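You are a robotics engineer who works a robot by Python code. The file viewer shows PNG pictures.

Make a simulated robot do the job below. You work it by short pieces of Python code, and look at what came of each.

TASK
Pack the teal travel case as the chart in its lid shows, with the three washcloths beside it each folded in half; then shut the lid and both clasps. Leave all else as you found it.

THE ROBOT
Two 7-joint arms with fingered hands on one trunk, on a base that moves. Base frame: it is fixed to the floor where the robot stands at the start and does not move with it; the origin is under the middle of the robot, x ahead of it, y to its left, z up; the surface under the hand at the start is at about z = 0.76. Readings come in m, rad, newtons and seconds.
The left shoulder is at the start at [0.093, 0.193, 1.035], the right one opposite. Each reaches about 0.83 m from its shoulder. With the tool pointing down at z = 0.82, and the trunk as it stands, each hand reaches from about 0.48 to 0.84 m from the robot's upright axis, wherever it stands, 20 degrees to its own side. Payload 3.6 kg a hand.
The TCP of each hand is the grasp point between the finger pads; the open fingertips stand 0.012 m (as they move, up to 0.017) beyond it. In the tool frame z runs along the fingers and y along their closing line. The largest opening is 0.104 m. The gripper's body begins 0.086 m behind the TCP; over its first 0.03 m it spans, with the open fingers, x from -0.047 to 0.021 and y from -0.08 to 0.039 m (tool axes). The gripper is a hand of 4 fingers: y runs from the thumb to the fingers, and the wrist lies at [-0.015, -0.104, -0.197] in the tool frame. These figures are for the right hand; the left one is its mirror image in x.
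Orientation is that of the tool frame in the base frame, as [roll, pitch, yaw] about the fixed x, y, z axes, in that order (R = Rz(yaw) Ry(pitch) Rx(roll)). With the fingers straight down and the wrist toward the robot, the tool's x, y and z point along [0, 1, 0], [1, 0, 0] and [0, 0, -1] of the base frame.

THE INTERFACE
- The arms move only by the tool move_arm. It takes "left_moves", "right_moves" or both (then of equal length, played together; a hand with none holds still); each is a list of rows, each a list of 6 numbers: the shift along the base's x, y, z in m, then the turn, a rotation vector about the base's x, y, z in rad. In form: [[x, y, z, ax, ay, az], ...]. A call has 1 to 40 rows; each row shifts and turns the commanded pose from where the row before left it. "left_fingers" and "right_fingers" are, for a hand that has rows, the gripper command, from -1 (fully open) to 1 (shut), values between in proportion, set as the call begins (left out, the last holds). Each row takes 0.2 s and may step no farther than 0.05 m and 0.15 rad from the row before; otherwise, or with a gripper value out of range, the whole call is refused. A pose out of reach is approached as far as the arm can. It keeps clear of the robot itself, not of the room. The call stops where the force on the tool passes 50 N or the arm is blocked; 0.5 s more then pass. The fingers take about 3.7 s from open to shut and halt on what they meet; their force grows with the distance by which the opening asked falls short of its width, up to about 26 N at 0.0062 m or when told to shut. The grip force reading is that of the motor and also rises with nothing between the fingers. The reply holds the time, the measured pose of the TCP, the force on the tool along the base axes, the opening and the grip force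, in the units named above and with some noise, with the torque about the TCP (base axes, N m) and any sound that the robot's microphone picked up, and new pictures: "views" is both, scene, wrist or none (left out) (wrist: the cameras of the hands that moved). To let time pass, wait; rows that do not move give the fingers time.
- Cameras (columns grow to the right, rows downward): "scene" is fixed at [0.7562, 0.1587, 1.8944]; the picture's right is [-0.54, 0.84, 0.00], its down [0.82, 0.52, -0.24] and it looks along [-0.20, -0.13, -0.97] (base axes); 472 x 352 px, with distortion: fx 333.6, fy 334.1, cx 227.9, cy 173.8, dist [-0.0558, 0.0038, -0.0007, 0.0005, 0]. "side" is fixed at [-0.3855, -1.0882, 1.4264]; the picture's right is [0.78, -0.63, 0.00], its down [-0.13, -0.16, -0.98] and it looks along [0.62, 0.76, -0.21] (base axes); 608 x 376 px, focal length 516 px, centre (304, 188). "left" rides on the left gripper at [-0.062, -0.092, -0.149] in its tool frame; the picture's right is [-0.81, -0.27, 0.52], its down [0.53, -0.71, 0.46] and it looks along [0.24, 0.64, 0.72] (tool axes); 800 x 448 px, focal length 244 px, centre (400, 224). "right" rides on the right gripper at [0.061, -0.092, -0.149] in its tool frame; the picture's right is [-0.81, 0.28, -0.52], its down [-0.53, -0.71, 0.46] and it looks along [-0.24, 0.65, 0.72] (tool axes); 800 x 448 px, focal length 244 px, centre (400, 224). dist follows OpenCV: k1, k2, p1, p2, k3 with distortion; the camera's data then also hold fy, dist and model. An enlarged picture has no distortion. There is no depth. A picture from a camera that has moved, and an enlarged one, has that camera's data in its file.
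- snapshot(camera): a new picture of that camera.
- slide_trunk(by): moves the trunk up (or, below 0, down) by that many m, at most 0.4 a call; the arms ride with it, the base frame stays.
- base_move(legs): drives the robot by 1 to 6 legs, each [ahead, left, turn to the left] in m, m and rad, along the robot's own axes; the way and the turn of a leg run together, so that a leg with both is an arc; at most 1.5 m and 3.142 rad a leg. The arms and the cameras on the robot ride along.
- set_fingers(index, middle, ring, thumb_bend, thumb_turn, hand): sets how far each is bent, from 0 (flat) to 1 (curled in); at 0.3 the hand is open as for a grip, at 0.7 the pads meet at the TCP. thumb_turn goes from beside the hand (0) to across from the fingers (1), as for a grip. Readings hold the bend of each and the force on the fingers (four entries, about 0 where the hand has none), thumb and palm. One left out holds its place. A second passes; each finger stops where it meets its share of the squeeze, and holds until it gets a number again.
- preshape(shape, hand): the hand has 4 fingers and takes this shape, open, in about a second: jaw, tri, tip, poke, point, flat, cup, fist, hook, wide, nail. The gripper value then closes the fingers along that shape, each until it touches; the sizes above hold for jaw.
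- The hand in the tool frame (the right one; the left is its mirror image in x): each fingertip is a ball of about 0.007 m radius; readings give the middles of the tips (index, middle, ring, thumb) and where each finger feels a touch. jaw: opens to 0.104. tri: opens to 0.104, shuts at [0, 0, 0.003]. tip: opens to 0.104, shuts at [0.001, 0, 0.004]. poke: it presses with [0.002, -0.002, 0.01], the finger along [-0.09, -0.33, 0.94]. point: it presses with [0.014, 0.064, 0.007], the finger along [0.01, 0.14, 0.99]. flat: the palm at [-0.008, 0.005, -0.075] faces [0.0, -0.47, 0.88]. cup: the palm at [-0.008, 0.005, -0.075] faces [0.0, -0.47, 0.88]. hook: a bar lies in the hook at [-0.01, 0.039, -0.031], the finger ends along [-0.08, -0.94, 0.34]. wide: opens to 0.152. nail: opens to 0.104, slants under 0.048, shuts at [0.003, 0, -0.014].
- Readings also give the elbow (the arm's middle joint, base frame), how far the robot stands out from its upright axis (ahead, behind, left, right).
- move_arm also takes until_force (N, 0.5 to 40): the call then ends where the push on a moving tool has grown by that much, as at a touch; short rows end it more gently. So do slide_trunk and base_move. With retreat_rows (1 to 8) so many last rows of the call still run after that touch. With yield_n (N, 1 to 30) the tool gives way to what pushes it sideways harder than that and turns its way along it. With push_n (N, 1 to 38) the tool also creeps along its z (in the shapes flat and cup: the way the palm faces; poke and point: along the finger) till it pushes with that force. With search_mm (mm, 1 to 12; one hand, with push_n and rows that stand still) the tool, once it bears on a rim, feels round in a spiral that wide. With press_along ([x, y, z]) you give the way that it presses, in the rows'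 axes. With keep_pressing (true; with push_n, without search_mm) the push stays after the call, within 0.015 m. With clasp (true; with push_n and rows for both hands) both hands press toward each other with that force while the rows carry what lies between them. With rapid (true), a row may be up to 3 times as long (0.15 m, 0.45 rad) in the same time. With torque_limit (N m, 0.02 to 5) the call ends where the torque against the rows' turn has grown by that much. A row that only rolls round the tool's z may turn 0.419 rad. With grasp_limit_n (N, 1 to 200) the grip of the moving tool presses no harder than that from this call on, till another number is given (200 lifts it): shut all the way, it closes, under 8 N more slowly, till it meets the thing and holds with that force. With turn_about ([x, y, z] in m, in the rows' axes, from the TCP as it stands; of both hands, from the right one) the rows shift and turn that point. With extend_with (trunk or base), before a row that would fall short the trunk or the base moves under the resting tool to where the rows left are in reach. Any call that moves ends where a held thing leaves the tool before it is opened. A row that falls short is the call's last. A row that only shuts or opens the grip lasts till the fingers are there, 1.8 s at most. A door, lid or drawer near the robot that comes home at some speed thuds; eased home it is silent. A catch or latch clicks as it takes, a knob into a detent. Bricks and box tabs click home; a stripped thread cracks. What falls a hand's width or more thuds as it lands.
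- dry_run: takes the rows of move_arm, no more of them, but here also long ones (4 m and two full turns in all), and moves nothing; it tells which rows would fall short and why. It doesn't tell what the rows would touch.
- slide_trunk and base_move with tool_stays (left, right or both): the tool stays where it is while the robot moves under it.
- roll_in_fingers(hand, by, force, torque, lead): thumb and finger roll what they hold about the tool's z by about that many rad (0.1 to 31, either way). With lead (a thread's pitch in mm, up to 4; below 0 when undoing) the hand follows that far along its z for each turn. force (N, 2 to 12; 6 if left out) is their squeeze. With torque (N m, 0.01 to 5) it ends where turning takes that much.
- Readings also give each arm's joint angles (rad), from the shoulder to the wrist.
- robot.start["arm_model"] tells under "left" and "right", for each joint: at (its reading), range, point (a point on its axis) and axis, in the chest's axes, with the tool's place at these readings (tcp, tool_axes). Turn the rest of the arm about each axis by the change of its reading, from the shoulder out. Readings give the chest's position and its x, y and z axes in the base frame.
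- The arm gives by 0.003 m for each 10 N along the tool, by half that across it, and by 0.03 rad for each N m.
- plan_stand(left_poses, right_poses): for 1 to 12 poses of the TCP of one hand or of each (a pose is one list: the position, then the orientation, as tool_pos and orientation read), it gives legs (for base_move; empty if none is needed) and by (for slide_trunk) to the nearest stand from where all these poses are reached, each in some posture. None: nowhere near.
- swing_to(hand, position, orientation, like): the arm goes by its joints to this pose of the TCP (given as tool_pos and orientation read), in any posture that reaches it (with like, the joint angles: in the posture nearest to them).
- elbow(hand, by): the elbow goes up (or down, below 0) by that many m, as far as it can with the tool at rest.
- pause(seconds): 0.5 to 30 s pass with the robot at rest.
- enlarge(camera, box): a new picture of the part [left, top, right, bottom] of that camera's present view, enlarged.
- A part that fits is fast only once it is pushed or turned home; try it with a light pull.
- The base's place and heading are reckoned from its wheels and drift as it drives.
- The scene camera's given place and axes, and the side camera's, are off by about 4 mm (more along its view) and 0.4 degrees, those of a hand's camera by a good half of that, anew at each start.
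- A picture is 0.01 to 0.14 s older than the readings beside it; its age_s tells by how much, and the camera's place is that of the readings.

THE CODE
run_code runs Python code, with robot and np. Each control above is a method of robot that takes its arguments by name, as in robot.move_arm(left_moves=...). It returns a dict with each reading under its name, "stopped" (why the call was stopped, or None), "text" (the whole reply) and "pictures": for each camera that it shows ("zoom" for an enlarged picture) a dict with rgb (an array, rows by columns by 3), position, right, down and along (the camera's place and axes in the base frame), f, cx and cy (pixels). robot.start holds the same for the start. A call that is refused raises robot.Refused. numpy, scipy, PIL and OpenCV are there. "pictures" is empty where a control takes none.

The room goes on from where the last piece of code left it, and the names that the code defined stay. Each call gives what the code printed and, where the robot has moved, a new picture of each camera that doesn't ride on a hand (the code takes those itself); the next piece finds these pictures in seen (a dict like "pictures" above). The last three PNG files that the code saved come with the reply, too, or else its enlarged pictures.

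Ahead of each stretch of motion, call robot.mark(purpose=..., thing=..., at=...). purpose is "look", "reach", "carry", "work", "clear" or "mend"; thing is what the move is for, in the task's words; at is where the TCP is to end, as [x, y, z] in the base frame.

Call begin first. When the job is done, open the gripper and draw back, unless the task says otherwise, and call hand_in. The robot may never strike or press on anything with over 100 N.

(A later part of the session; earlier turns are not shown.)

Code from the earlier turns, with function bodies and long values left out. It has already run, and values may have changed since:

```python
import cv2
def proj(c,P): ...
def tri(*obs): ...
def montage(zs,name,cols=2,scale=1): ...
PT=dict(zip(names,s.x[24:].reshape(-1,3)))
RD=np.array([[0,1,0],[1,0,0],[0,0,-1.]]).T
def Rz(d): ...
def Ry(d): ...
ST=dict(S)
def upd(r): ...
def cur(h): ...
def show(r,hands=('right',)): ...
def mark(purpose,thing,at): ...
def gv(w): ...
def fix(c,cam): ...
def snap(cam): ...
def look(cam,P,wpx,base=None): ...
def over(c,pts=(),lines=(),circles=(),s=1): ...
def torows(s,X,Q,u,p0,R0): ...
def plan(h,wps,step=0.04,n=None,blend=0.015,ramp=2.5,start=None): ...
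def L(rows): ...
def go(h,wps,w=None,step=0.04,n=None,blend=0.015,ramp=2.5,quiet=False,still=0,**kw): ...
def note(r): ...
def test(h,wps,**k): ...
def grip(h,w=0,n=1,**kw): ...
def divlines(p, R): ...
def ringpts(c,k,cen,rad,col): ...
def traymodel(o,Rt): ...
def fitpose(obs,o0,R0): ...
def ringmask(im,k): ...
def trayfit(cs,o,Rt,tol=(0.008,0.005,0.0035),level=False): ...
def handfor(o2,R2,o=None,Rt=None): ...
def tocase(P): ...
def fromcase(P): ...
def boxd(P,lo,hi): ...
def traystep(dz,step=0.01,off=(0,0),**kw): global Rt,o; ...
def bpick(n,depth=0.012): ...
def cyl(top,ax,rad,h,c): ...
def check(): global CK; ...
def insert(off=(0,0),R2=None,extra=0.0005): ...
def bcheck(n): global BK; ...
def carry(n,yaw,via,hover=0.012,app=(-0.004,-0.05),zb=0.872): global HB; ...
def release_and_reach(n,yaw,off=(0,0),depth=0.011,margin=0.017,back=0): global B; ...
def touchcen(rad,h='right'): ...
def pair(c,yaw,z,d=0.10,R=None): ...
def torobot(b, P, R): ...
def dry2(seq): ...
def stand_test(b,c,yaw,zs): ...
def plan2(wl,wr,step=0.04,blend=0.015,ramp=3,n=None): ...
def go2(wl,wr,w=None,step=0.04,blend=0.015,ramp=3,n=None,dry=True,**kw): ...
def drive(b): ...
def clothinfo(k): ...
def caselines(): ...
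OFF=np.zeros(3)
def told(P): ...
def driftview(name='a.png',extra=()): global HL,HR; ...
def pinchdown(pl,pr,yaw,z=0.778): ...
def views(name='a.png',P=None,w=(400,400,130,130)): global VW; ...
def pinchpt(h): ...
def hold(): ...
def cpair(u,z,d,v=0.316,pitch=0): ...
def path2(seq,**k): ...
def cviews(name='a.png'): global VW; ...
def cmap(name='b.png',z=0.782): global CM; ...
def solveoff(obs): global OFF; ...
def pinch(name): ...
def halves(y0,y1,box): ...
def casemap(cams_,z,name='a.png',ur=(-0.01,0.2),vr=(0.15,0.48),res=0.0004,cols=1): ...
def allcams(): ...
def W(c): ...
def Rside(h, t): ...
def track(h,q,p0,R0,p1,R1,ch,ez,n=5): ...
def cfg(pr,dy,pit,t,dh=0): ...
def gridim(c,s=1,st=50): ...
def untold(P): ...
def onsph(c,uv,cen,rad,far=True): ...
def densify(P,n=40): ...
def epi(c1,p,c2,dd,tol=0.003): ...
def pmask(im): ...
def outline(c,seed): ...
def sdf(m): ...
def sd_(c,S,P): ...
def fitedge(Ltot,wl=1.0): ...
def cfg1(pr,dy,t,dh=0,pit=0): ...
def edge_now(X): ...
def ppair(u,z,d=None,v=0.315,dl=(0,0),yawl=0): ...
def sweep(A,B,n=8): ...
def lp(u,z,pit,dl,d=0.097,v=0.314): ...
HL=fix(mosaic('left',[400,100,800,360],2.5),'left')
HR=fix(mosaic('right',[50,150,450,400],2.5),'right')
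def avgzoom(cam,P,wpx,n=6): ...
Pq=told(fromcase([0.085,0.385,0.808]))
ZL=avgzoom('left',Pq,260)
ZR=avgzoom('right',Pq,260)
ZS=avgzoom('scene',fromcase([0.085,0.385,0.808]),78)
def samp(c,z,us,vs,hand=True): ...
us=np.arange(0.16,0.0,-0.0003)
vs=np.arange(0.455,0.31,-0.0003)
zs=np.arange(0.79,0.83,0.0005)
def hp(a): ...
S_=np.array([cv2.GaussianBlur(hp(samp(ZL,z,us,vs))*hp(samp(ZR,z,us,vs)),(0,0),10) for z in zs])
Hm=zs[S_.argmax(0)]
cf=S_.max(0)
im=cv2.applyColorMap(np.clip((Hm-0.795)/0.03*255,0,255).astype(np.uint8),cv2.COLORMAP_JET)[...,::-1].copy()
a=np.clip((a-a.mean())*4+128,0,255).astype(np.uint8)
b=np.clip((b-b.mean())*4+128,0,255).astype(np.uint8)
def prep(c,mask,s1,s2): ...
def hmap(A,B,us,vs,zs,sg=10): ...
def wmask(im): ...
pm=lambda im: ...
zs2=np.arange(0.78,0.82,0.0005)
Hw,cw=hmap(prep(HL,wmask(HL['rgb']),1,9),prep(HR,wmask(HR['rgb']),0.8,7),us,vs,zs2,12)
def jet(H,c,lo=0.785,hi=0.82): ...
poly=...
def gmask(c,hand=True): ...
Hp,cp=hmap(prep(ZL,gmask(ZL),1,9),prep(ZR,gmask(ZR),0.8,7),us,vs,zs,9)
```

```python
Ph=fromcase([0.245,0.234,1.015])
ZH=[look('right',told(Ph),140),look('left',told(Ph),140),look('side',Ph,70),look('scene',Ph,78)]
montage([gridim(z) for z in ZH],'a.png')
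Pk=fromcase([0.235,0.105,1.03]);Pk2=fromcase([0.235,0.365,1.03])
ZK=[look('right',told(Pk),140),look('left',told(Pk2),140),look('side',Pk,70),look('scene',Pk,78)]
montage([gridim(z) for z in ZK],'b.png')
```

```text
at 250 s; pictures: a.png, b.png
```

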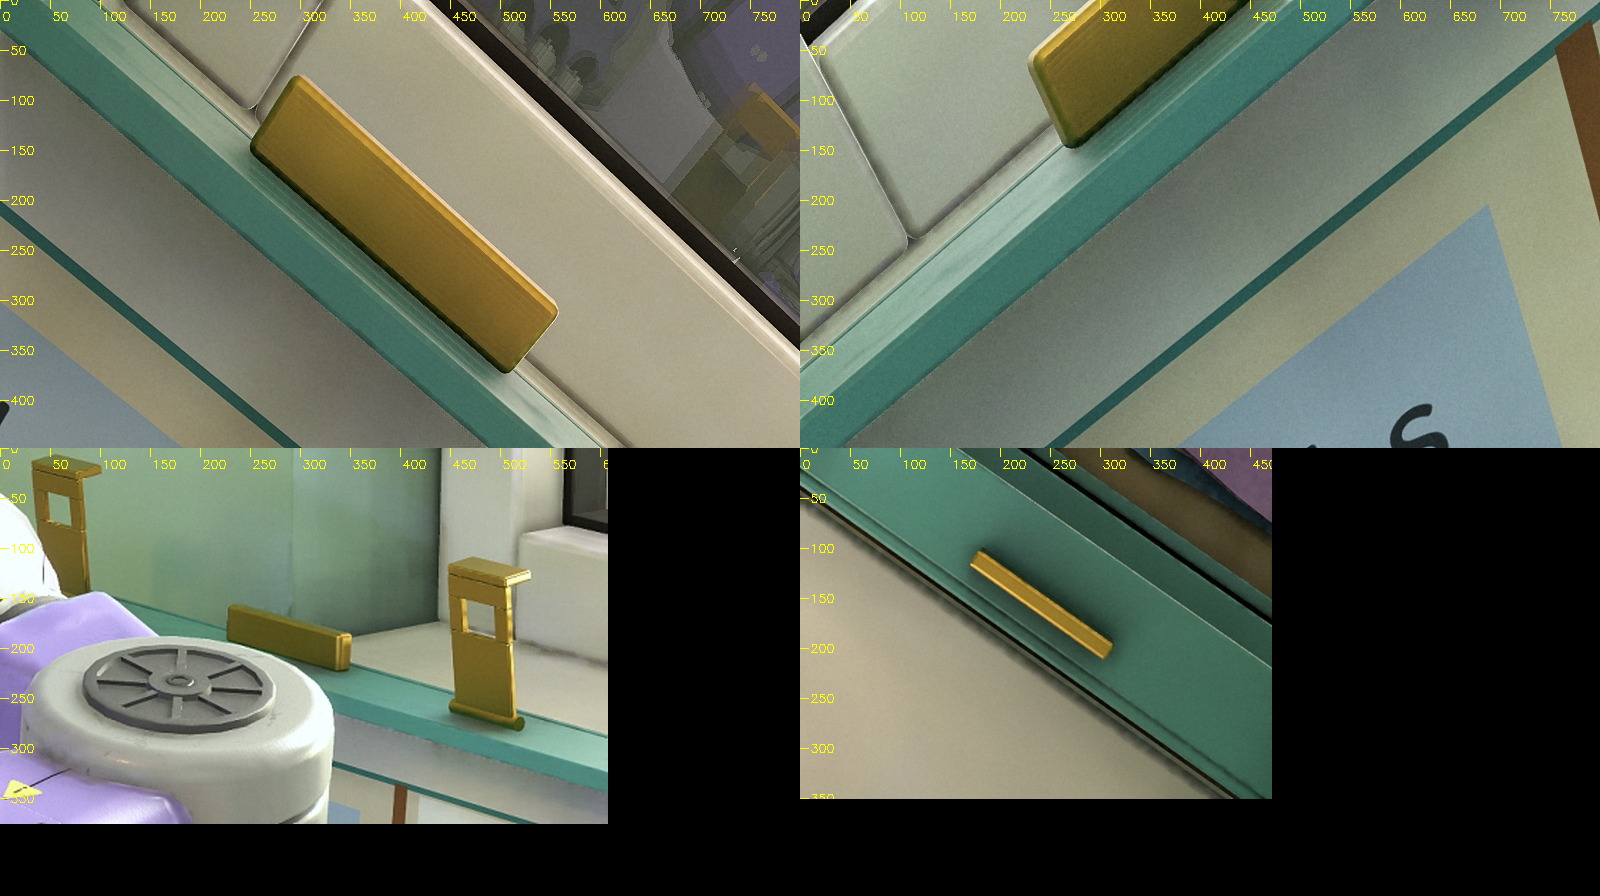

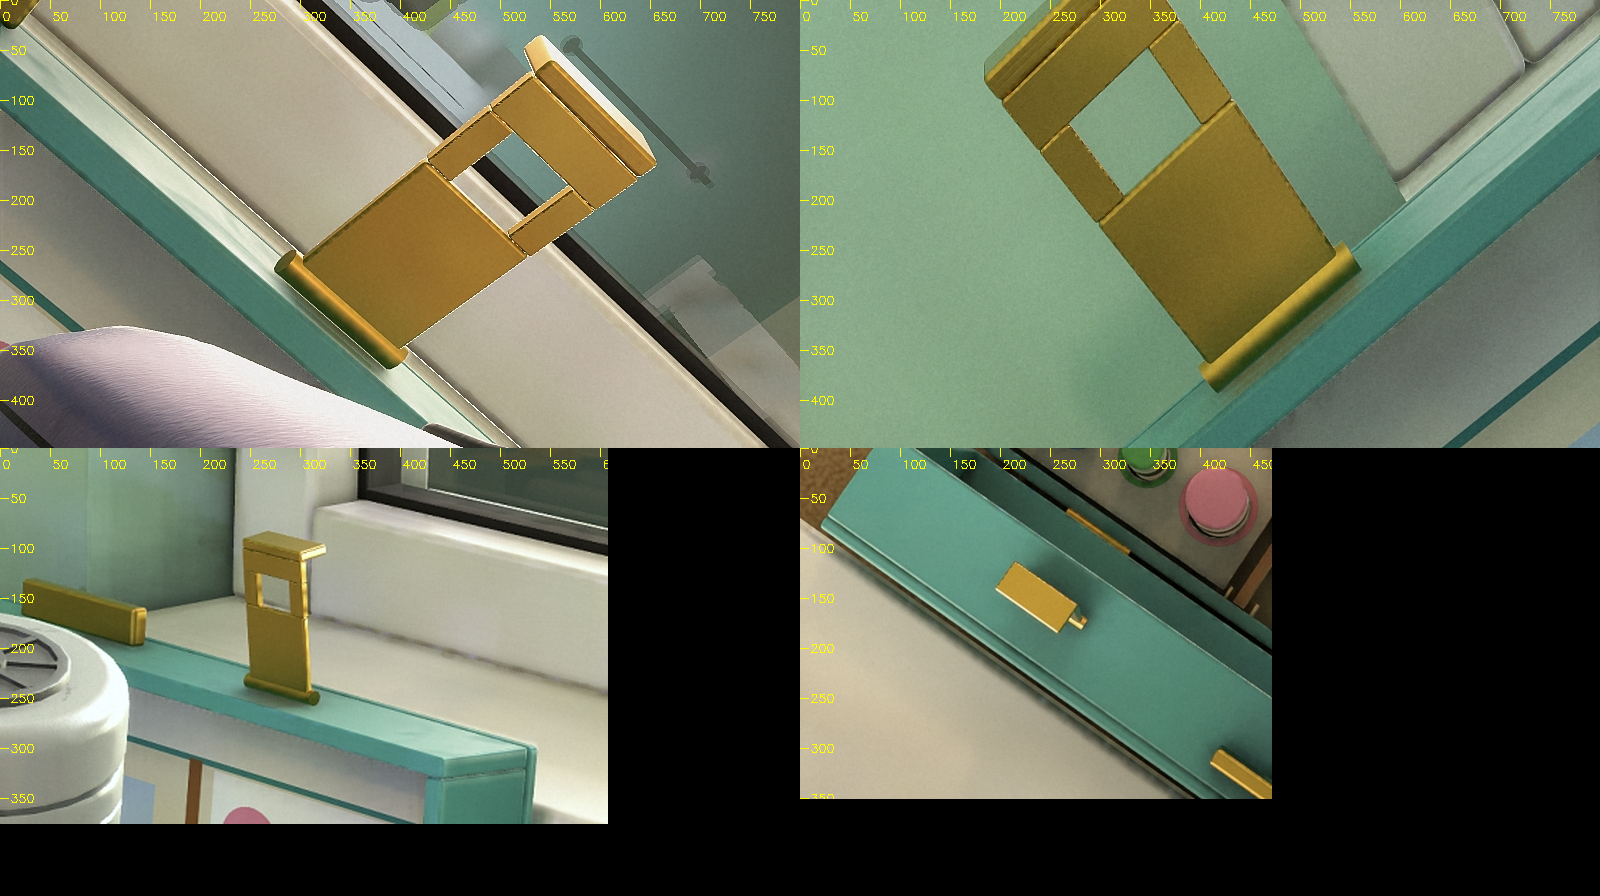

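```python
def T_(name,*obs):
    P,e=tri(*[(W(c) if c.get('cam') in('left','right') else c,uv) for c,uv in obs]);print(name,np.round(tocase(P)[0],4),e);return tocase(P)[0]
for z,nm in zip(ZH,('right','left','side','scene')): z['cam']=nm
for z,nm in zip(ZK,('right','left','side','scene')): z['cam']=nm
T_('handle top left',(ZH[0],(299,77)),(ZH[1],(234,58)),(ZH[2],(230,158)),(ZH[3],(311,198)))
T_('handle top right',(ZH[0],(555,311)),(ZH[2],(339,188)),(ZH[3],(180,101)))
T_('handle top right back',(ZH[2],(351,186)),(ZH[3],(171,114)))
T_('handle foot left',(ZH[0],(252,148)),(ZH[1],(268,147)),(ZH[2],(228,191)))
T_('handle foot right',(ZH[0],(507,372)),(ZH[2],(340,221)))
T_('barrel left',(ZK[0],(285,262)),(ZK[2],(247,232)),(ZK[3],(284,174)))
T_('barrel right',(ZK[0],(398,358)),(ZK[2],(314,250)))
T_('lip front left',(ZK[0],(541,57)),(ZK[2],(245,91)),(ZK[3],(276,159)))
T_('lip front right',(ZK[0],(656,164)),(ZK[2],(301,103)),(ZK[3],(215,114)))
T_('lip back right',(ZK[2],(325,98)),(ZK[3],(196,139)))
T_('window top left',(ZK[0],(513,131)),(ZK[2],(257,124)))
T_('window foot left',(ZK[0],(451,179)),(ZK[2],(258,156)))
T_('lid right top back corner',(ZK[2],(536,301)),(ZK[3],(22,77)))
# left hasp from the left hand and the scene
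ZS2=look('scene',Pk2,78);ZS2['cam']='scene';ZD2=look('side',Pk2,70);ZD2['cam']='side'
Phg=fromcase([0.19,0.385,0.82]);ZG=[look('left',told(Phg),160),look('right',told(Phg),160),look('scene',Phg,78)]
Pst=fromcase([0,0.365,0.80]);ZT=[look('left',told(Pst),140),look('right',told(Pst),140)]
montage([gridim(z) for z in (ZS2,ZD2,ZG[0],ZG[1],ZT[0],ZT[1])],'a.png')
```

```text
handle top left [0.2346 0.2672 1.0234] [0.0006 0.0006 0.0005 0.0007]
handle top right [0.2334 0.1993 1.0234] [0.0007 0.0002 0.0006]
handle top right back [0.2396 0.1987 1.0233] [0.0002 0.0002]
handle foot left [0.234  0.268  1.0092] [0.0007 0.0006 0.0002]
handle foot right [0.2344 0.1993 1.0094] [0.0001 0.0001]
barrel left [0.2235 0.1213 1.0116] [0.0005 0.0006 0.0009]
barrel right [0.2239 0.0855 1.0118] [0.0002 0.0002]
lip front left [0.2185 0.1197 1.0682] [0.0009 0.     0.0009]
lip front right [0.2174 0.0878 1.069 ] [0.0002 0.0002 0.0001]
lip back right [0.2297 0.0874 1.0696] [0.0001 0.0001]
window top left [0.2184 0.1126 1.0567] [0.0001 0.0001]
window foot left [0.2196 0.1129 1.0438] [0.0001 0.0001]
lid right top back corner [ 0.2545 -0.0005  1.0047] [0.0001 0.0001]
at 250 s; pictures: a.png
```

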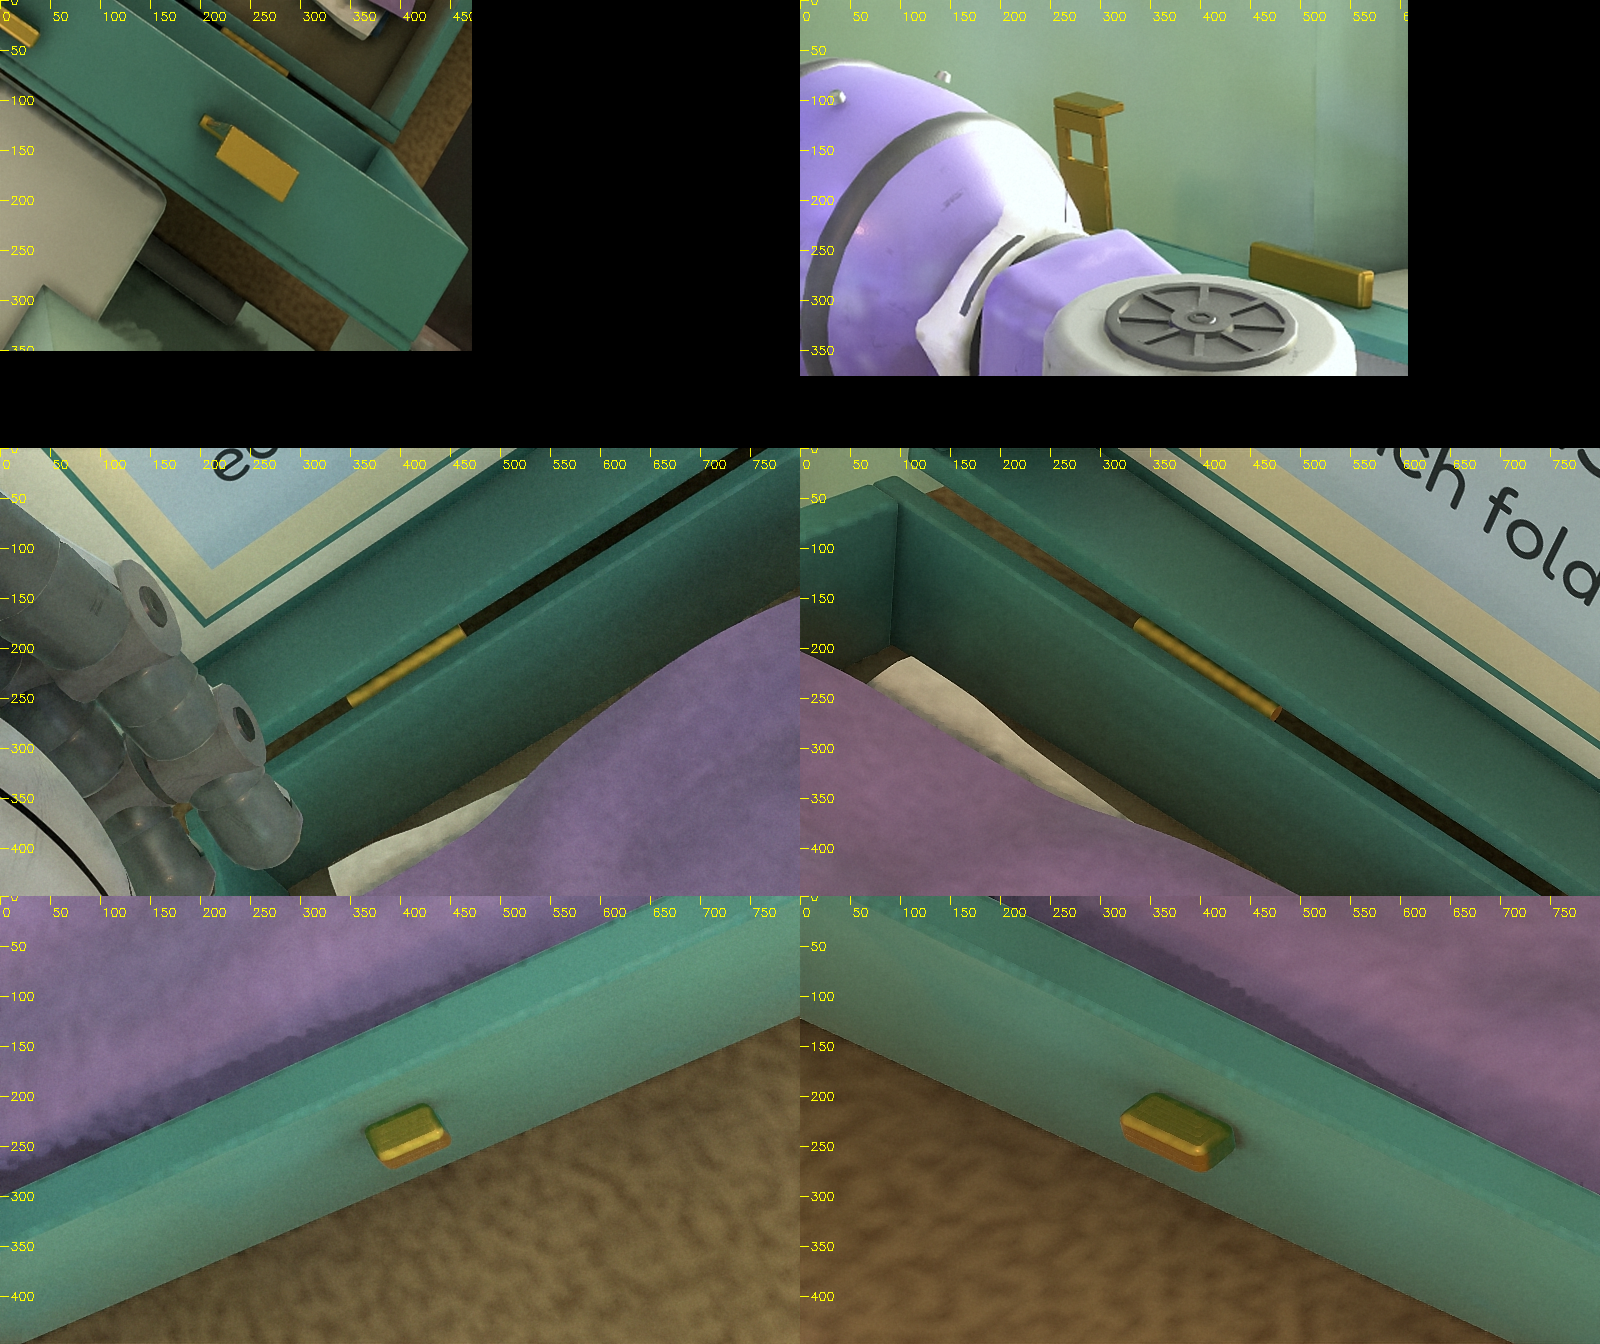

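```python
for z,nm in zip(ZG,('left','right','scene')): z['cam']=nm
for z,nm in zip(ZT,('left','right')): z['cam']=nm
T_('hinge left end',(ZG[0],(350,253)),(ZG[1],(337,175)))
T_('hinge right end',(ZG[0],(463,183)),(ZG[1],(477,265)))
T_('stud top outer left',(ZT[0],(378,254)),(ZT[1],(323,226)))
T_('stud top outer right',(ZT[0],(442,234)),(ZT[1],(402,257)))
T_('stud bottom outer right',(ZT[0],(450,248)),(ZT[1],(405,274)))
T_('left lip front right',(ZD2,(300,105)),(ZS2,(233,126)))
T_('left lip front left',(ZD2,(255,97)),(ZS2,(298,174)))
T_('left barrel right',(ZK[1],(553,255)),(ZS2,(204,121)))
print(PT['lIR'],tocase(PT['lIR']),tocase(PT['lOR']))
print({k:ST[k] for k in ('chest position','trunk travel left (down, up)','robot x, y, heading')})
```

```text
hinge left end [0.1872 0.4021 0.8244] [0.0003 0.0003]
hinge right end [0.1896 0.363  0.822 ] [0.0006 0.0006]
stud top outer left [-0.0045  0.3702  0.8033] [0.0007 0.0007]
stud top outer right [-0.0052  0.3594  0.8046] [0.0001 0.0001]
stud bottom outer right [-0.0052  0.3599  0.7976] [0.0004 0.0004]
left lip front right [0.2169 0.3467 1.0712] [0.0003 0.0003]
left lip front left [0.2176 0.3782 1.0698] [0.0005 0.0005]
left barrel right [0.2249 0.3456 1.0114] [0.0006 0.0006]
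[ 0.774  -0.0369  1.008 ] [[ 0.2052 -0.0005  1.008 ]] [[ 0.2543 -0.0001  1.0047]]
{'chest position': [0.1299, 0.0226, 1.047], 'trunk travel left (down, up)': [-0.263, 0.273], 'robot x, y, heading': [0.0502, 0.018, 0.028]}
at 250 s; pictures: none, as the robot has not moved
```

```python
HU,HZ=0.1895,0.821
def lidpt(a,b,th,v=0.2335):
    t=np.radians(th);return told(fromcase([HU-a*np.cos(t)+b*np.sin(t),v,HZ+a*np.sin(t)+b*np.cos(t)]))
def Rp(p,yaw=0): return Rz(-1.77+OFF[2]+yaw)@Ry(-p)@RD
print(ST['left_fingertips'],ST['left_gripper_width'],ST['left_bend'])
def cage(th,p,a=0.2005):
    R=Rp(p);return lidpt(a,0.030,th)-R[:,2]*0.0055,R
def thumbon(th,p,w,a=0.1995,yaw=0):
    R=Rp(p,yaw);return lidpt(a,0.0193,th)-R@np.array([0,-(w/2+0.0075),0.006]),R
RW=(np.array([0.57,-0.10,0.94]),Rp(28,8))
for p0 in (0,4):
    seq=[((told(fromcase([0.14,0.26,1.05])),Rp(p0+3)),RW),((cage(94.8,p0)[0]+[0,0,0.03],Rp(p0)),RW),(cage(94.8,p0),RW)]
    seq+=[(cage(th,p),RW) for th,p in ((80,13),(65,26),(50,40))]
    for yaw in (0,-15):
        s2=seq+[(thumbon(th,p,0.042,yaw=yaw*k),RW) for th,p,k in ((35,49,0.3),(20,53,0.7),(0,55,1))]
        print(p0,yaw,dry2(s2))
print(np.round(s2[2][0][0],3),np.round(s2[-1][0][0],3))
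```

```text
[[-0.0082, 0.0199, 0.0037], [0.0089, 0.0197, 0.0044], [0.0249, -0.0069, -0.0556], [-0.0001, -0.0199, 0.0035]] 0.0228 [0.6, 0.61, 0.95, 0.61, 1.0]
0 0 left hand would fall short: row 2, 3, 4 (row 2: joint 2 at its end (1 is at the shoulder); short by 0.083 m and 0.052 rad; another posture of the arm reaches the last pose; with extend_with the robot looks for a place from which t
0 -15 left hand would fall short: row 2, 3, 4 (row 2: joint 2 at its end (1 is at the shoulder); short by 0.083 m and 0.052 rad; another posture of the arm reaches the last pose; with extend_with the robot looks for a place from which t
4 0 left hand would fall short: row 2, 3, 4 (row 2: joint 2 at its end (1 is at the shoulder); short by 0.07 m and 0.052 rad; another posture of the arm reaches the last pose; with extend_with the robot looks for a place from which th
4 -15 left hand would fall short: row 2, 3, 4 (row 2: joint 2 at its end (1 is at the shoulder); short by 0.07 m and 0.052 rad; another posture of the arm reaches the last pose; with extend_with the robot looks for a place from which th
[0.815 0.186 1.024] [0.581 0.191 0.867]
at 250 s; pictures: scene, side
```

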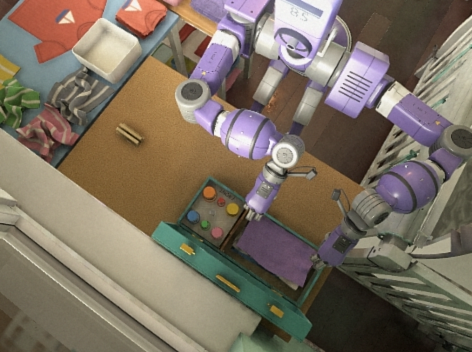

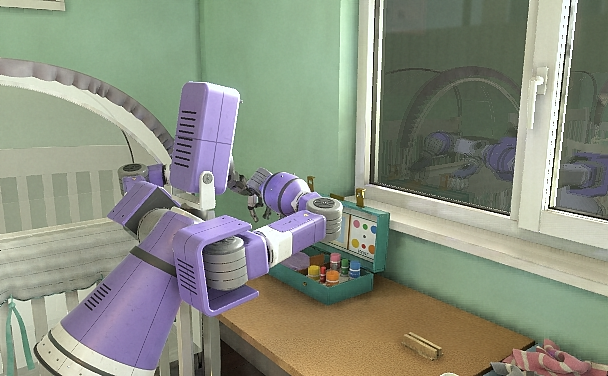

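```python
def short(t_):
    if 'short' not in t_: return 'ok'
    import re
    m=re.search(r'row (\d+): joint ([\d, ]+) at its end.*?short by ([\d.]+) m',t_)
    return ('r%s j%s %s'%m.groups()) if m else t_[:60]
mid=((told(fromcase([0.12,0.28,1.03])),Rp(10)),RW)
for p in (5,15,22,28,35):
    res=[]
    for yaw in (-30,-15,0,15):
        R=Rp(p,yaw);pos=lidpt(0.2,0.042,94.8)-R@[0,0.03,0.006]
        res.append(short(dry2([mid,((pos+[0,0,0.02],R),RW)])))
    print(p,res)
for b in [(0.08,0.018,1.5),(0.11,0.018,1.5),(0.05,0.018,-8),(0.05,0.018,-15),(0.05,-0.02,-8),(0.08,0.0,-8)]:
    res=[]
    for p in (5,12,20):
        c_=cage(94.8,p);res.append(short(dry2([mid,(torobot(b,c_[0]+[0,0,0.02],c_[1]),RW)])))
    end=[]
    for p,yaw in ((55,0),(55,-20),(45,0),(45,-20)):
        end.append(short(dry2([(torobot(b,*cage(55,35)),RW),(torobot(b,*thumbon(0,p,0.042,yaw=yaw)),RW)])))
    print(b,res,end)
```

```text
5 ['r2 j2 0.037', 'r2 j2 0.039', 'r2 j2 0.044', 'r2 j2 0.055']
15 ['r2 j2 0.011', 'r2 j2 0.005', 'r2 j2 0.02', 'r2 j2 0.041']
22 ['ok', 'ok', 'ok', 'r2 j2 0.029']
28 ['ok', 'ok', 'ok', 'r2 j2 0.019']
35 ['ok', 'ok', 'ok', 'r2 j2 0.008']
(0.08, 0.018, 1.5) ['r2 j2 0.035', 'r2 j2 0.019', 'ok'] ['r2 j4 0.073', 'ok', 'r2 j4 0.058', 'ok']
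(0.11, 0.018, 1.5) ['r2 j2 0.016', 'ok', 'ok'] ['r2 j4 0.122', 'r2 j4 0.116', 'r2 j4 0.113', 'r2 j4 0.104']
(0.05, 0.018, -8) ['ok', 'ok', 'ok'] ['r2 j4 0.074', 'ok', 'r2 j4 0.061', 'ok']
(0.05, 0.018, -15) ['ok', 'ok', 'ok'] ['r2 j4 0.109', 'r2 j4 0.075', 'r2 j4 0.096', 'ok']
(0.05, -0.02, -8) ['ok', 'ok', 'ok'] ['r2 j4 0.053', 'ok', 'r2 j4 0.043', 'ok']
(0.08, 0.0, -8) ['ok', 'ok', 'ok'] ['r2 j4 0.121', 'r2 j4 0.107', 'r2 j4 0.111', 'r2 j4 0.09']
at 250 s; pictures: scene, side
```

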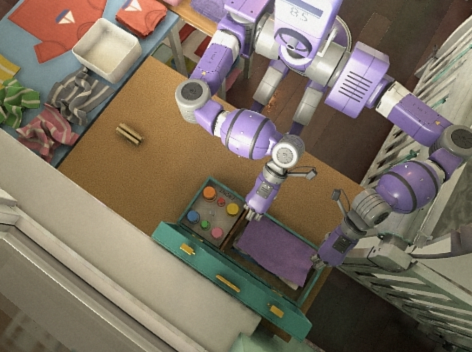

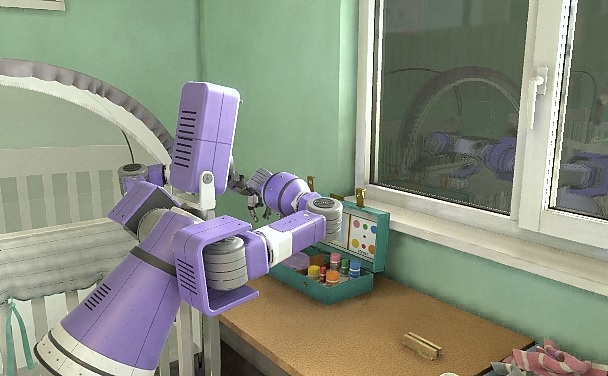

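```python
BU,BZ=-0.0034,0.839
def hasp(v,phi,p,s=0.038,n=0.009,yaw=0,tip=(0,0.005,0.004)):
    f=np.radians(phi);R=Rp(p,yaw)
    return told(fromcase([BU-s*np.sin(f)-n*np.cos(f),v,BZ-s*np.cos(f)+n*np.sin(f)]))-R@np.array(tip),R
VL,VR=0.3635,0.1035
for b in [(0.05,0.018,-8),(0.04,0.015,-8),(0.04,0.015,-10),(0.03,0.015,-10)]:
    tb=lambda c_:torobot(b,*c_)
    RWb=tb((np.array([0.58,-0.11,0.94]),Rp(28,0)))
    seq=[(tb((told(fromcase([0.16,0.25,1.05])),Rp(6))),RWb),(tb((cage(94.8,2)[0]+[0,0,0.025],Rp(2))),RWb),(tb(cage(94.8,2)),RWb)]
    seq+=[(tb(cage(th,p)),RWb) for th,p in ((80,13),(65,26),(50,40))]
    seq+=[(tb(thumbon(th,p,0.042,yaw=-20*k)),RWb) for th,p,k in ((35,49,0.35),(20,53,0.7),(0,54,1))]
    print(b,'lid',short(dry2(seq)))
    for p in (38,46):
        s2=[(tb((thumbon(0,54,0.042,yaw=-20)[0]+[-0.02,0.02,0],Rp(50,-20))),RWb)]+[(tb(hasp(VL,f,p,n=n)),tb(hasp(VR,f,p,n=n))) for f,n in ((79,0.04),(79,0.015),(50,0.012),(25,0.01),(0,0.009))]
        print('   hasps',p,short(dry2([seq[5],seq[-1]]+s2)),dry2([seq[5],seq[-1]]+s2)[:60])
```

```text
(0.05, 0.018, -8) lid r2 j2 0.006
   hasps 38 r4 j4 0.089 left hand would fall short: row 4, 5 (row 4: joint 4 at its 
   hasps 46 r4 j4 0.069 left hand would fall short: row 4 (row 4: joint 4 at its end
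(0.04, 0.015, -8) lid r2 j2 0.015
   hasps 38 r4 j4 0.05 left hand would fall short: row 4 (row 4: joint 4 at its end
   hasps 46 ok every row is in reach
(0.04, 0.015, -10) lid ok
   hasps 38 r4 j4 0.06 left hand would fall short: row 4 (row 4: joint 4 at its end
   hasps 46 ok every row is in reach
(0.03, 0.015, -10) lid r2 j2 0.01
   hasps 38 ok every row is in reach
   hasps 46 ok every row is in reach
at 250 s; pictures: scene, side
```

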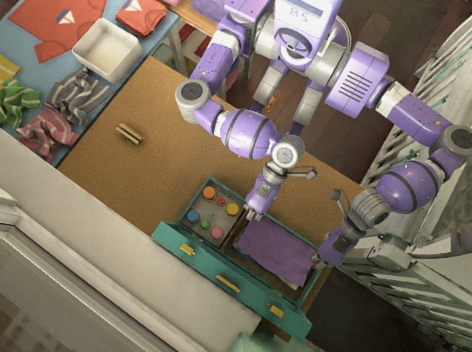

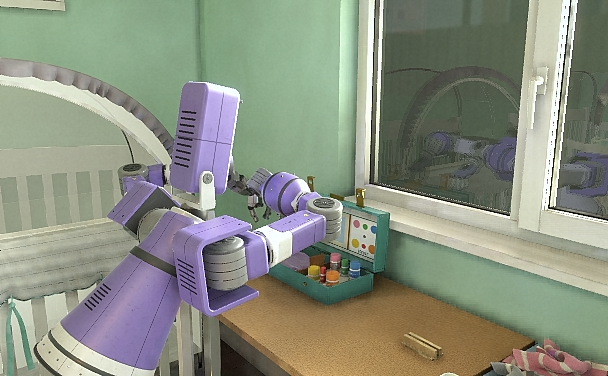

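```python
for b in [(0.04,0.015,-12),(0.033,0.015,-12),(0.047,0.015,-12),(0.04,0.008,-11),(0.034,0.008,-11),(0.046,0.008,-11)]:
    tb=lambda c_:torobot(b,*c_)
    RWb=tb((np.array([0.58,-0.11,0.94]),Rp(28,0)))
    seq=[(tb((told(fromcase([0.16,0.25,1.05])),Rp(6))),RWb),(tb((cage(94.8,2)[0]+[0,0,0.025],Rp(2))),RWb),(tb(cage(94.8,2)),RWb)]
    seq+=[(tb(cage(th,p)),RWb) for th,p in ((80,13),(65,26),(50,40))]
    seq+=[(tb(thumbon(th,p,0.042,yaw=-24*k)),RWb) for th,p,k in ((35,49,0.35),(20,53,0.7),(0,54,1))]
    out=[short(dry2(seq))]
    for p,yw in ((46,0),(46,-12)):
        s2=[(tb((thumbon(0,54,0.042,yaw=-24)[0]+[-0.02,0.02,0],Rp(50,-24))),RWb)]+[(tb(hasp(VL,f,p,n=n,yaw=yw)),tb(hasp(VR,f,p,n=n))) for f,n in ((79,0.03),(79,0.015),(50,0.012),(25,0.01),(0,0.009))]
        out.append(short(dry2([seq[5],seq[-1]]+s2)))
    print(b,out)
```

```text
(0.04, 0.015, -12) ['ok', 'ok', 'ok']
(0.033, 0.015, -12) ['ok', 'ok', 'ok']
(0.047, 0.015, -12) ['ok', 'ok', 'ok']
(0.04, 0.008, -11) ['ok', 'ok', 'ok']
(0.034, 0.008, -11) ['ok', 'ok', 'ok']
(0.046, 0.008, -11) ['ok', 'ok', 'ok']
at 250 s; pictures: scene, side
```

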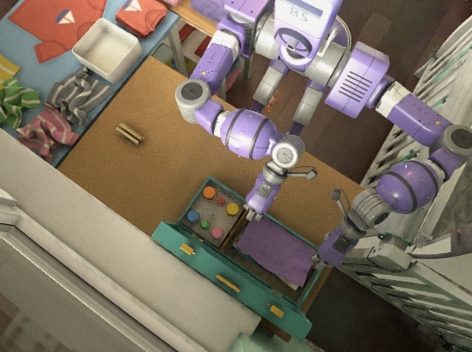

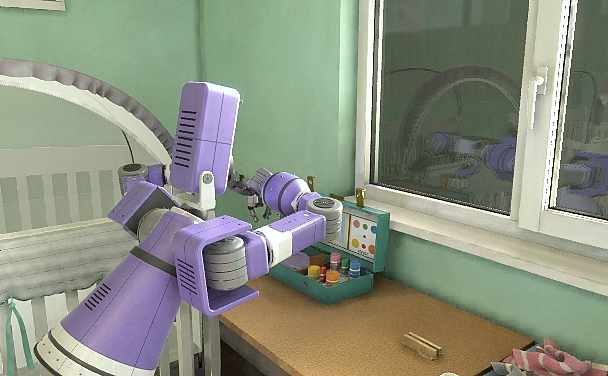

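```python
mark('reach','lid of the travel case',cage(94.8,2)[0])
r=drive((0.04,0.012,-12))
driftview('a.png')
```

```text
t 251.1 stopped None
left [0.6757 0.212  0.9386] rot [  0.1  -8.2 -15.7] F [0.3, -0.2, 0.0] T [0.03, 0.04, 0.0] w 0.0228 g 0.0 ff [0.0, 0.0, 0.0, 0.0, 0.0, 0.1] q [-0.218, 1.871, 0.988, 1.906, 1.346, -0.948, 0.656]
right [0.6077 0.0149 0.9385] rot [ -0.1  -7.9 -15.9] F [0.0, -0.2, -0.1] T [0.01, -0.01, 0.01] w 0.024 g 0.0 ff [0.0, 0.0, 0.0, 0.0, 0.0, 0.0] q [2.297, 0.023, -1.405, 1.618, 0.881, -1.761, 1.531]
base [0.0425, 0.0183, -0.212]
at 251 s; pictures: scene, side, a.png
```

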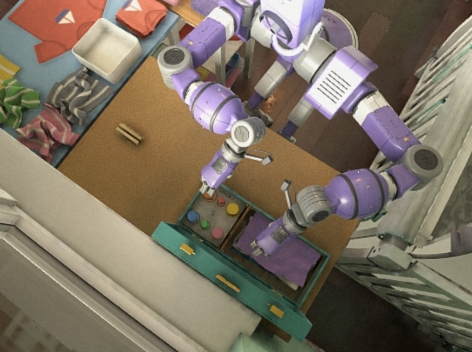

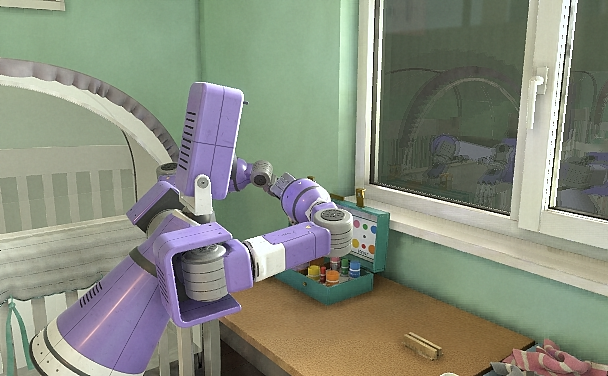

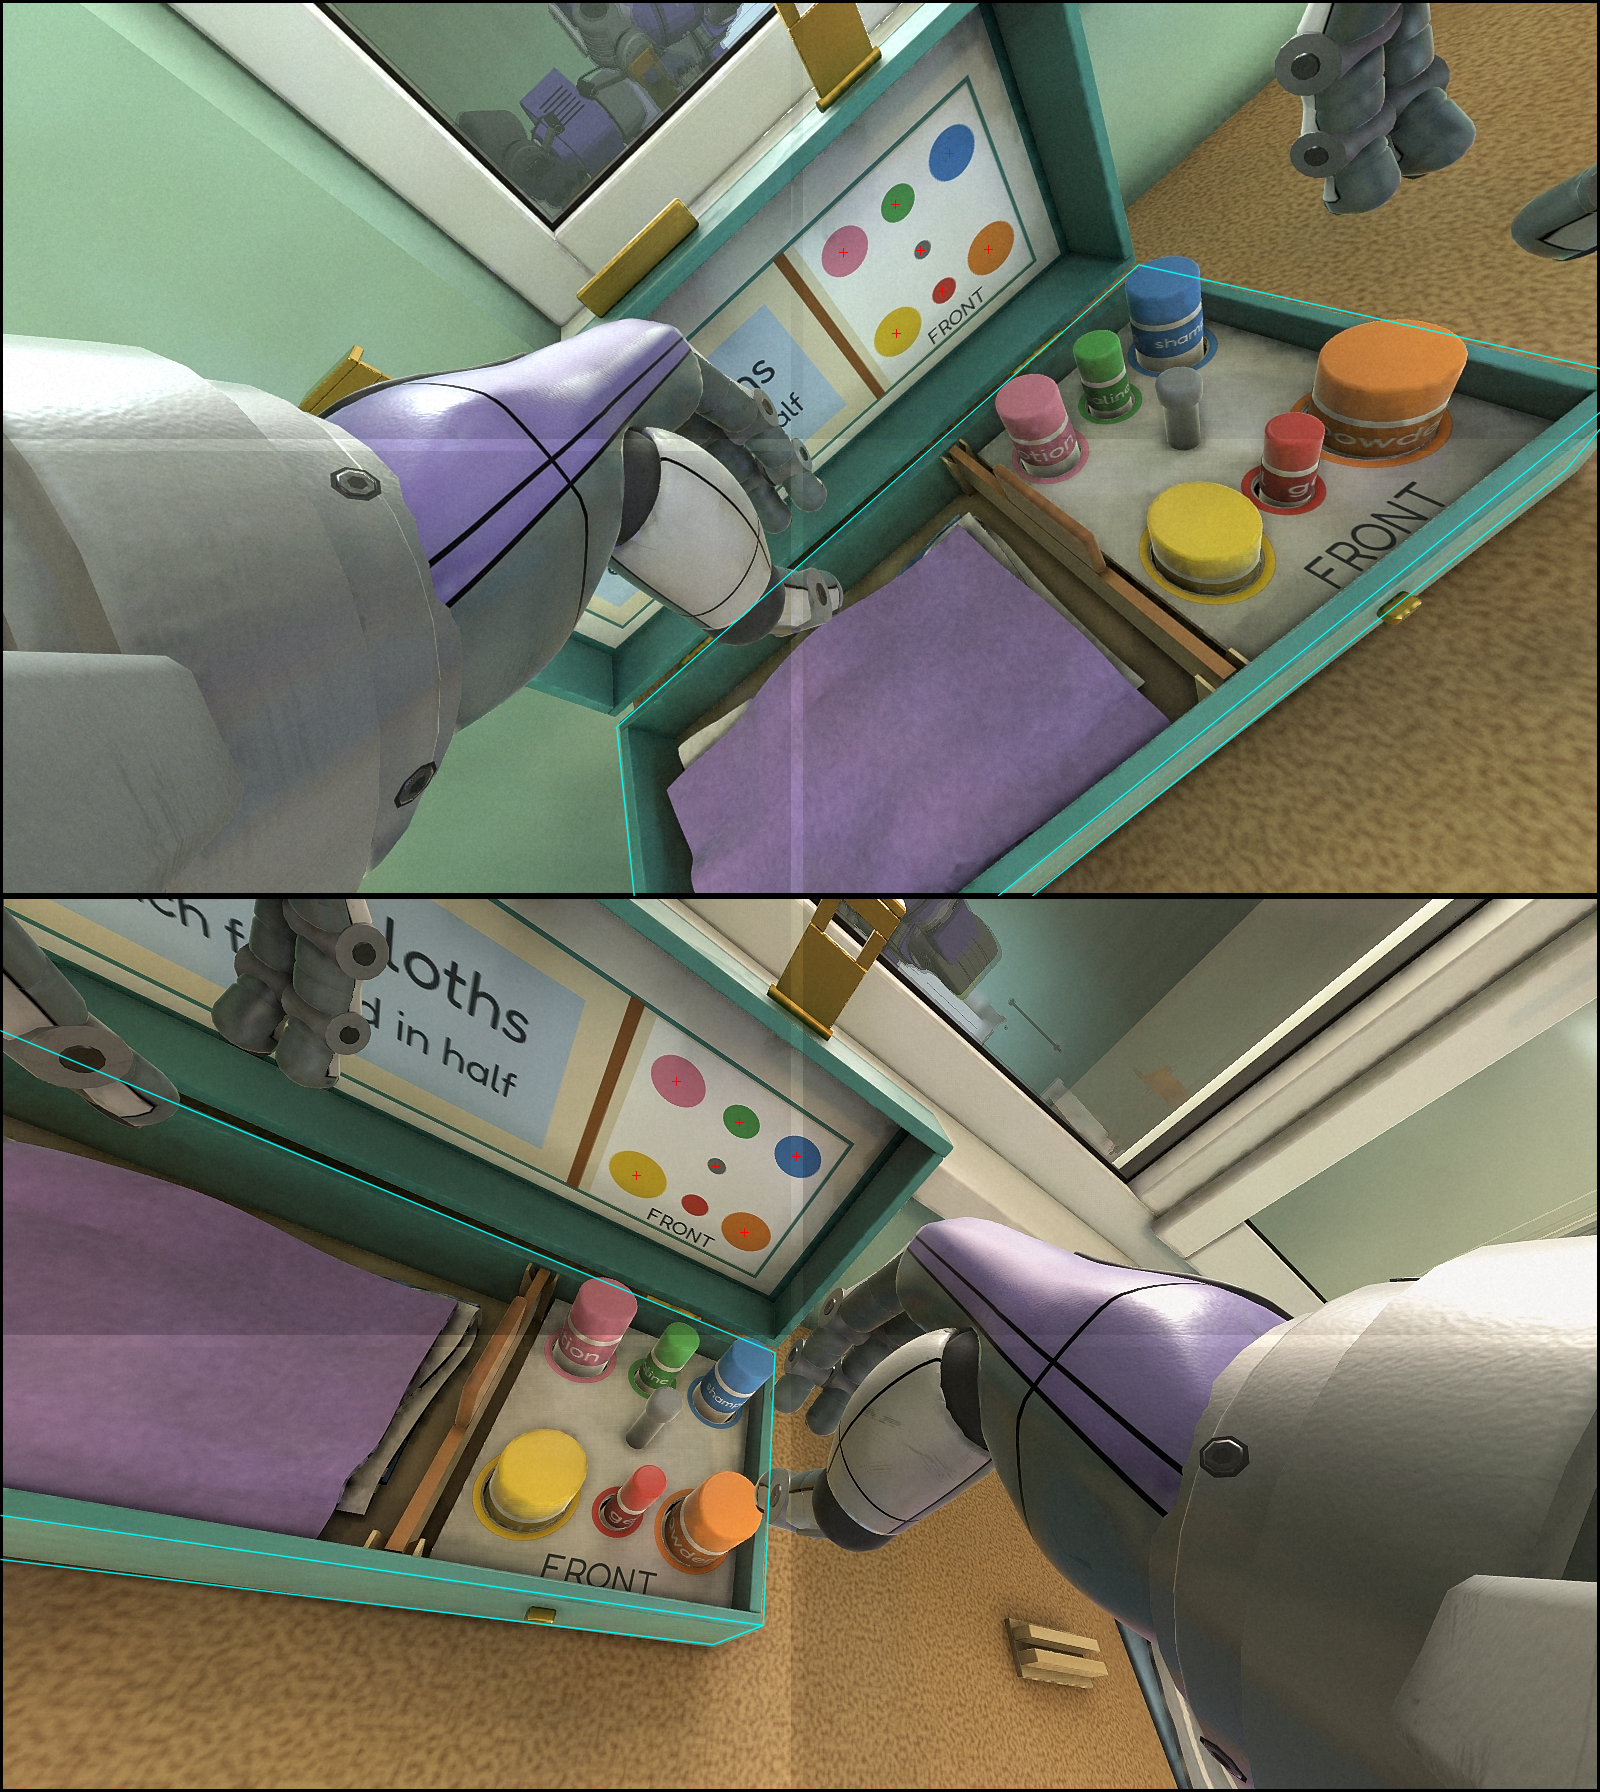

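```python
OFF_old=OFF.copy()
solveoff([(HL,PT['dp'],(845,251)),(HL,PT['dg'],(897.5,203)),(HL,PT['db'],(951.5,152.5)),(HL,PT['dk'],(922.5,249.5)),(HL,PT['dy'],(897.5,332)),(HL,PT['dr'],(944,290.5)),(HL,PT['do'],(990.5,248)),
(HR,PT['dp'],(678,1081-896)),(HR,PT['dg'],(741.5,1121.5-896)),(HR,PT['db'],(797.5,1156.5-896)),(HR,PT['dk'],(717,1166-896)),(HR,PT['dy'],(638,1174-896)),(HR,PT['dr'],(695,1205-896)),(HR,PT['do'],(746,1232-896))])
z1=look('left',lidpt(0.2,0.03,94.8),140);z2=look('right',told(fromcase([0.08,0.195,0.80])),170)
box=[lidpt(a,0.0265,94.8,v) for a,v in ((0.1895,0.199),(0.2056,0.199),(0.2056,0.268),(0.1895,0.268),(0.1895,0.199))]
z3=look('right',told(fromcase([0,0.1035,0.80])),140)
montage([over(z1,lines=[box]),z2,over(z3,pts=[told(fromcase([-0.005,0.1035,0.801]))])],'a.png')
```

```text
OFF [ 0.0033 -0.0102 -0.0869] [-0.7 -0.1 -0.5 -0.1 -1.4 -0.2 -0.8 -0.4 -0.4  0.  -0.4 -0.1 -1.3  0.4  0.5  1.9 -0.4  1.3  0.2  0.6 -0.1  1.  -0.1  2.2 -0.1  1.3 -0.1  0.4 -0.3] at case [ 0.0037 -0.0112  0.    ]
at 251 s; pictures: a.png
```

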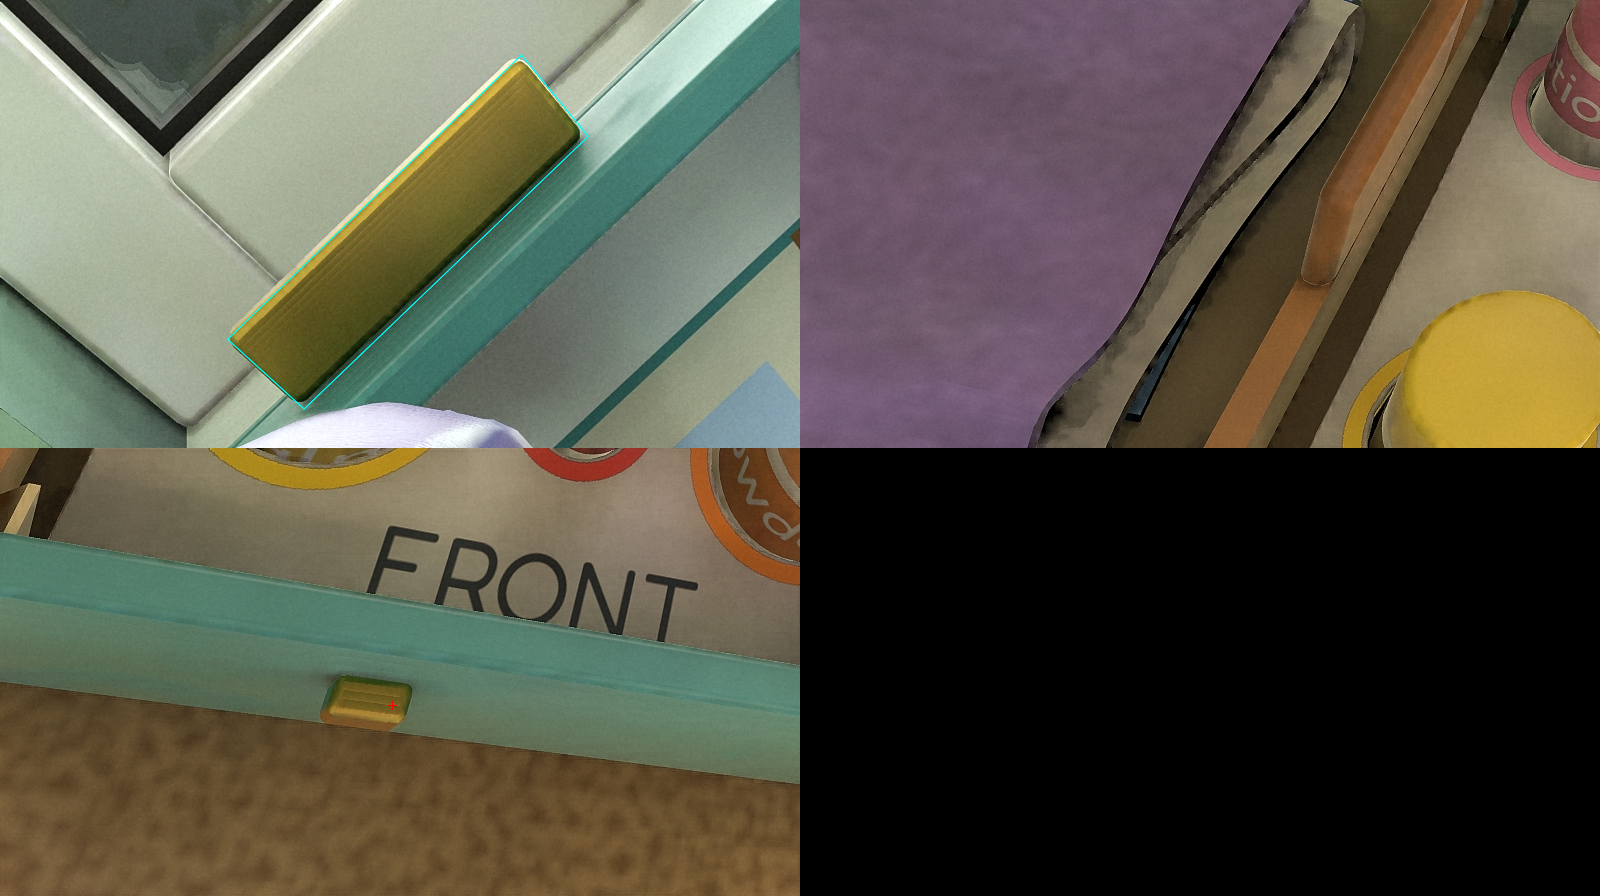

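```python
RW=(np.array([0.575,-0.105,0.935]),Rp(26,-4))
cg=cage(94.8,1.5)
wl=[(told(fromcase([0.128,0.243,1.0])),Rp(6,-8)),(told(fromcase([0.17,0.237,1.046])),Rp(4,-3)),(cg[0]+[-0.002,0,0.026],Rp(1.5)),cg]
mark('reach','lid of the travel case',cg[0])
a=plan('left',wl,step=0.022,blend=0.012,ramp=3.5);b=plan('right',[RW],n=len(a),ramp=4)
print(len(a),len(b));t=robot.dry_run(left_moves=L(a),right_moves=L(b))['text'];print(t[:200])
pp=cur('left')[0]+np.cumsum(a[:,:3],0);print(np.round(tocase(untold(pp)),3))
```

```text
13 13
every row is in reach
left fingertips at the last pose, as now bent (base frame): [[0.834, 0.175, 1.02], [0.835, 0.193, 1.02], [0.808, 0.21, 1.079], [0.796, 0.185, 1.02]]
right fingertips at the last 
[[0.098 0.255 0.943]
 [0.103 0.253 0.953]
 [0.111 0.25  0.969]
 [0.122 0.246 0.988]
 [0.134 0.242 1.006]
 [0.148 0.24  1.022]
 [0.163 0.238 1.037]
 [0.182 0.236 1.046]
 [0.203 0.235 1.048]
 [0.224 0.234 1.048]
 [0.233 0.234 1.039]
 [0.235 0.233 1.029]
 [0.236 0.234 1.024]]
at 251 s; pictures: scene, side
```

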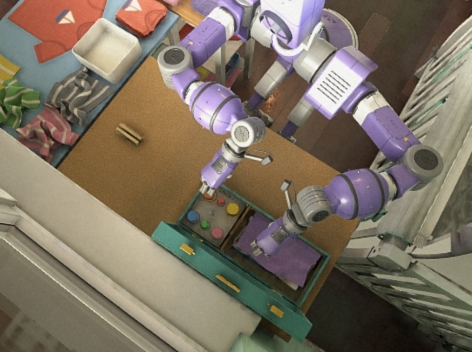

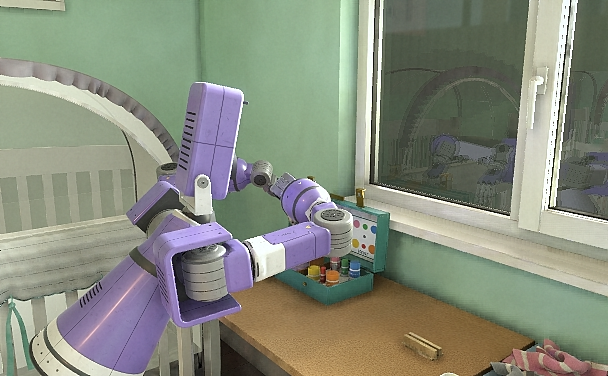

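```python
a=plan('left',wl,n=15,blend=0.012,ramp=4);b=plan('right',[RW],n=len(a),ramp=5)
r=upd(robot.move_arm(left_moves=L(a),right_moves=L(b),left_fingers=gv(0.016),right_fingers=1));show(r,('left','right'));note(r)
print(ST['left_fingertips'],ST['left_elbow'],ST['right_elbow'],cg[0])
P=lidpt(0.2,0.03,94.8)
montage([look('left',P,200),look('right',P,160),look('side',untold(P),70),look('scene',untold(P),78)],'a.png')
```

```text
t 254.5 stopped None
left [0.8161 0.1844 1.0235] rot [-0.1 -1.5 -2. ] F [0.1, 0.0, 0.1] T [0.0, 0.03, -0.01] w 0.0144 g 0.0 ff [0.1, 0.1, 0.0, 0.0, 0.0, 0.0] q [-0.393, 2.503, 1.084, 0.92, 1.733, -1.103, 0.431]
right [ 0.5745 -0.1053  0.9344] rot [  0.1 -25.7  -6.2] F [-0.1, 0.1, 0.0] T [-0.01, -0.01, -0.01] w 0.0 g 2.8 ff [0.0, 0.1, 0.1, 0.1, 0.1, 0.0] q [2.251, 0.538, -1.506, 2.231, 0.565, -1.607, 1.541]
  > left joints allow a turn about the tool's z of: [0.524, -0.349]
  > right joints allow a turn about the tool's z of: [1.396, -4.363]
[[-0.0095, 0.0155, 0.0035], [0.009, 0.0146, 0.0038], [0.0252, -0.0077, -0.0544], [0.0, -0.0164, 0.0037]] [0.438, 0.295, 1.162] [0.34, -0.385, 1.051] [0.8157 0.1847 1.0238]
at 255 s; pictures: scene, side, a.png
```

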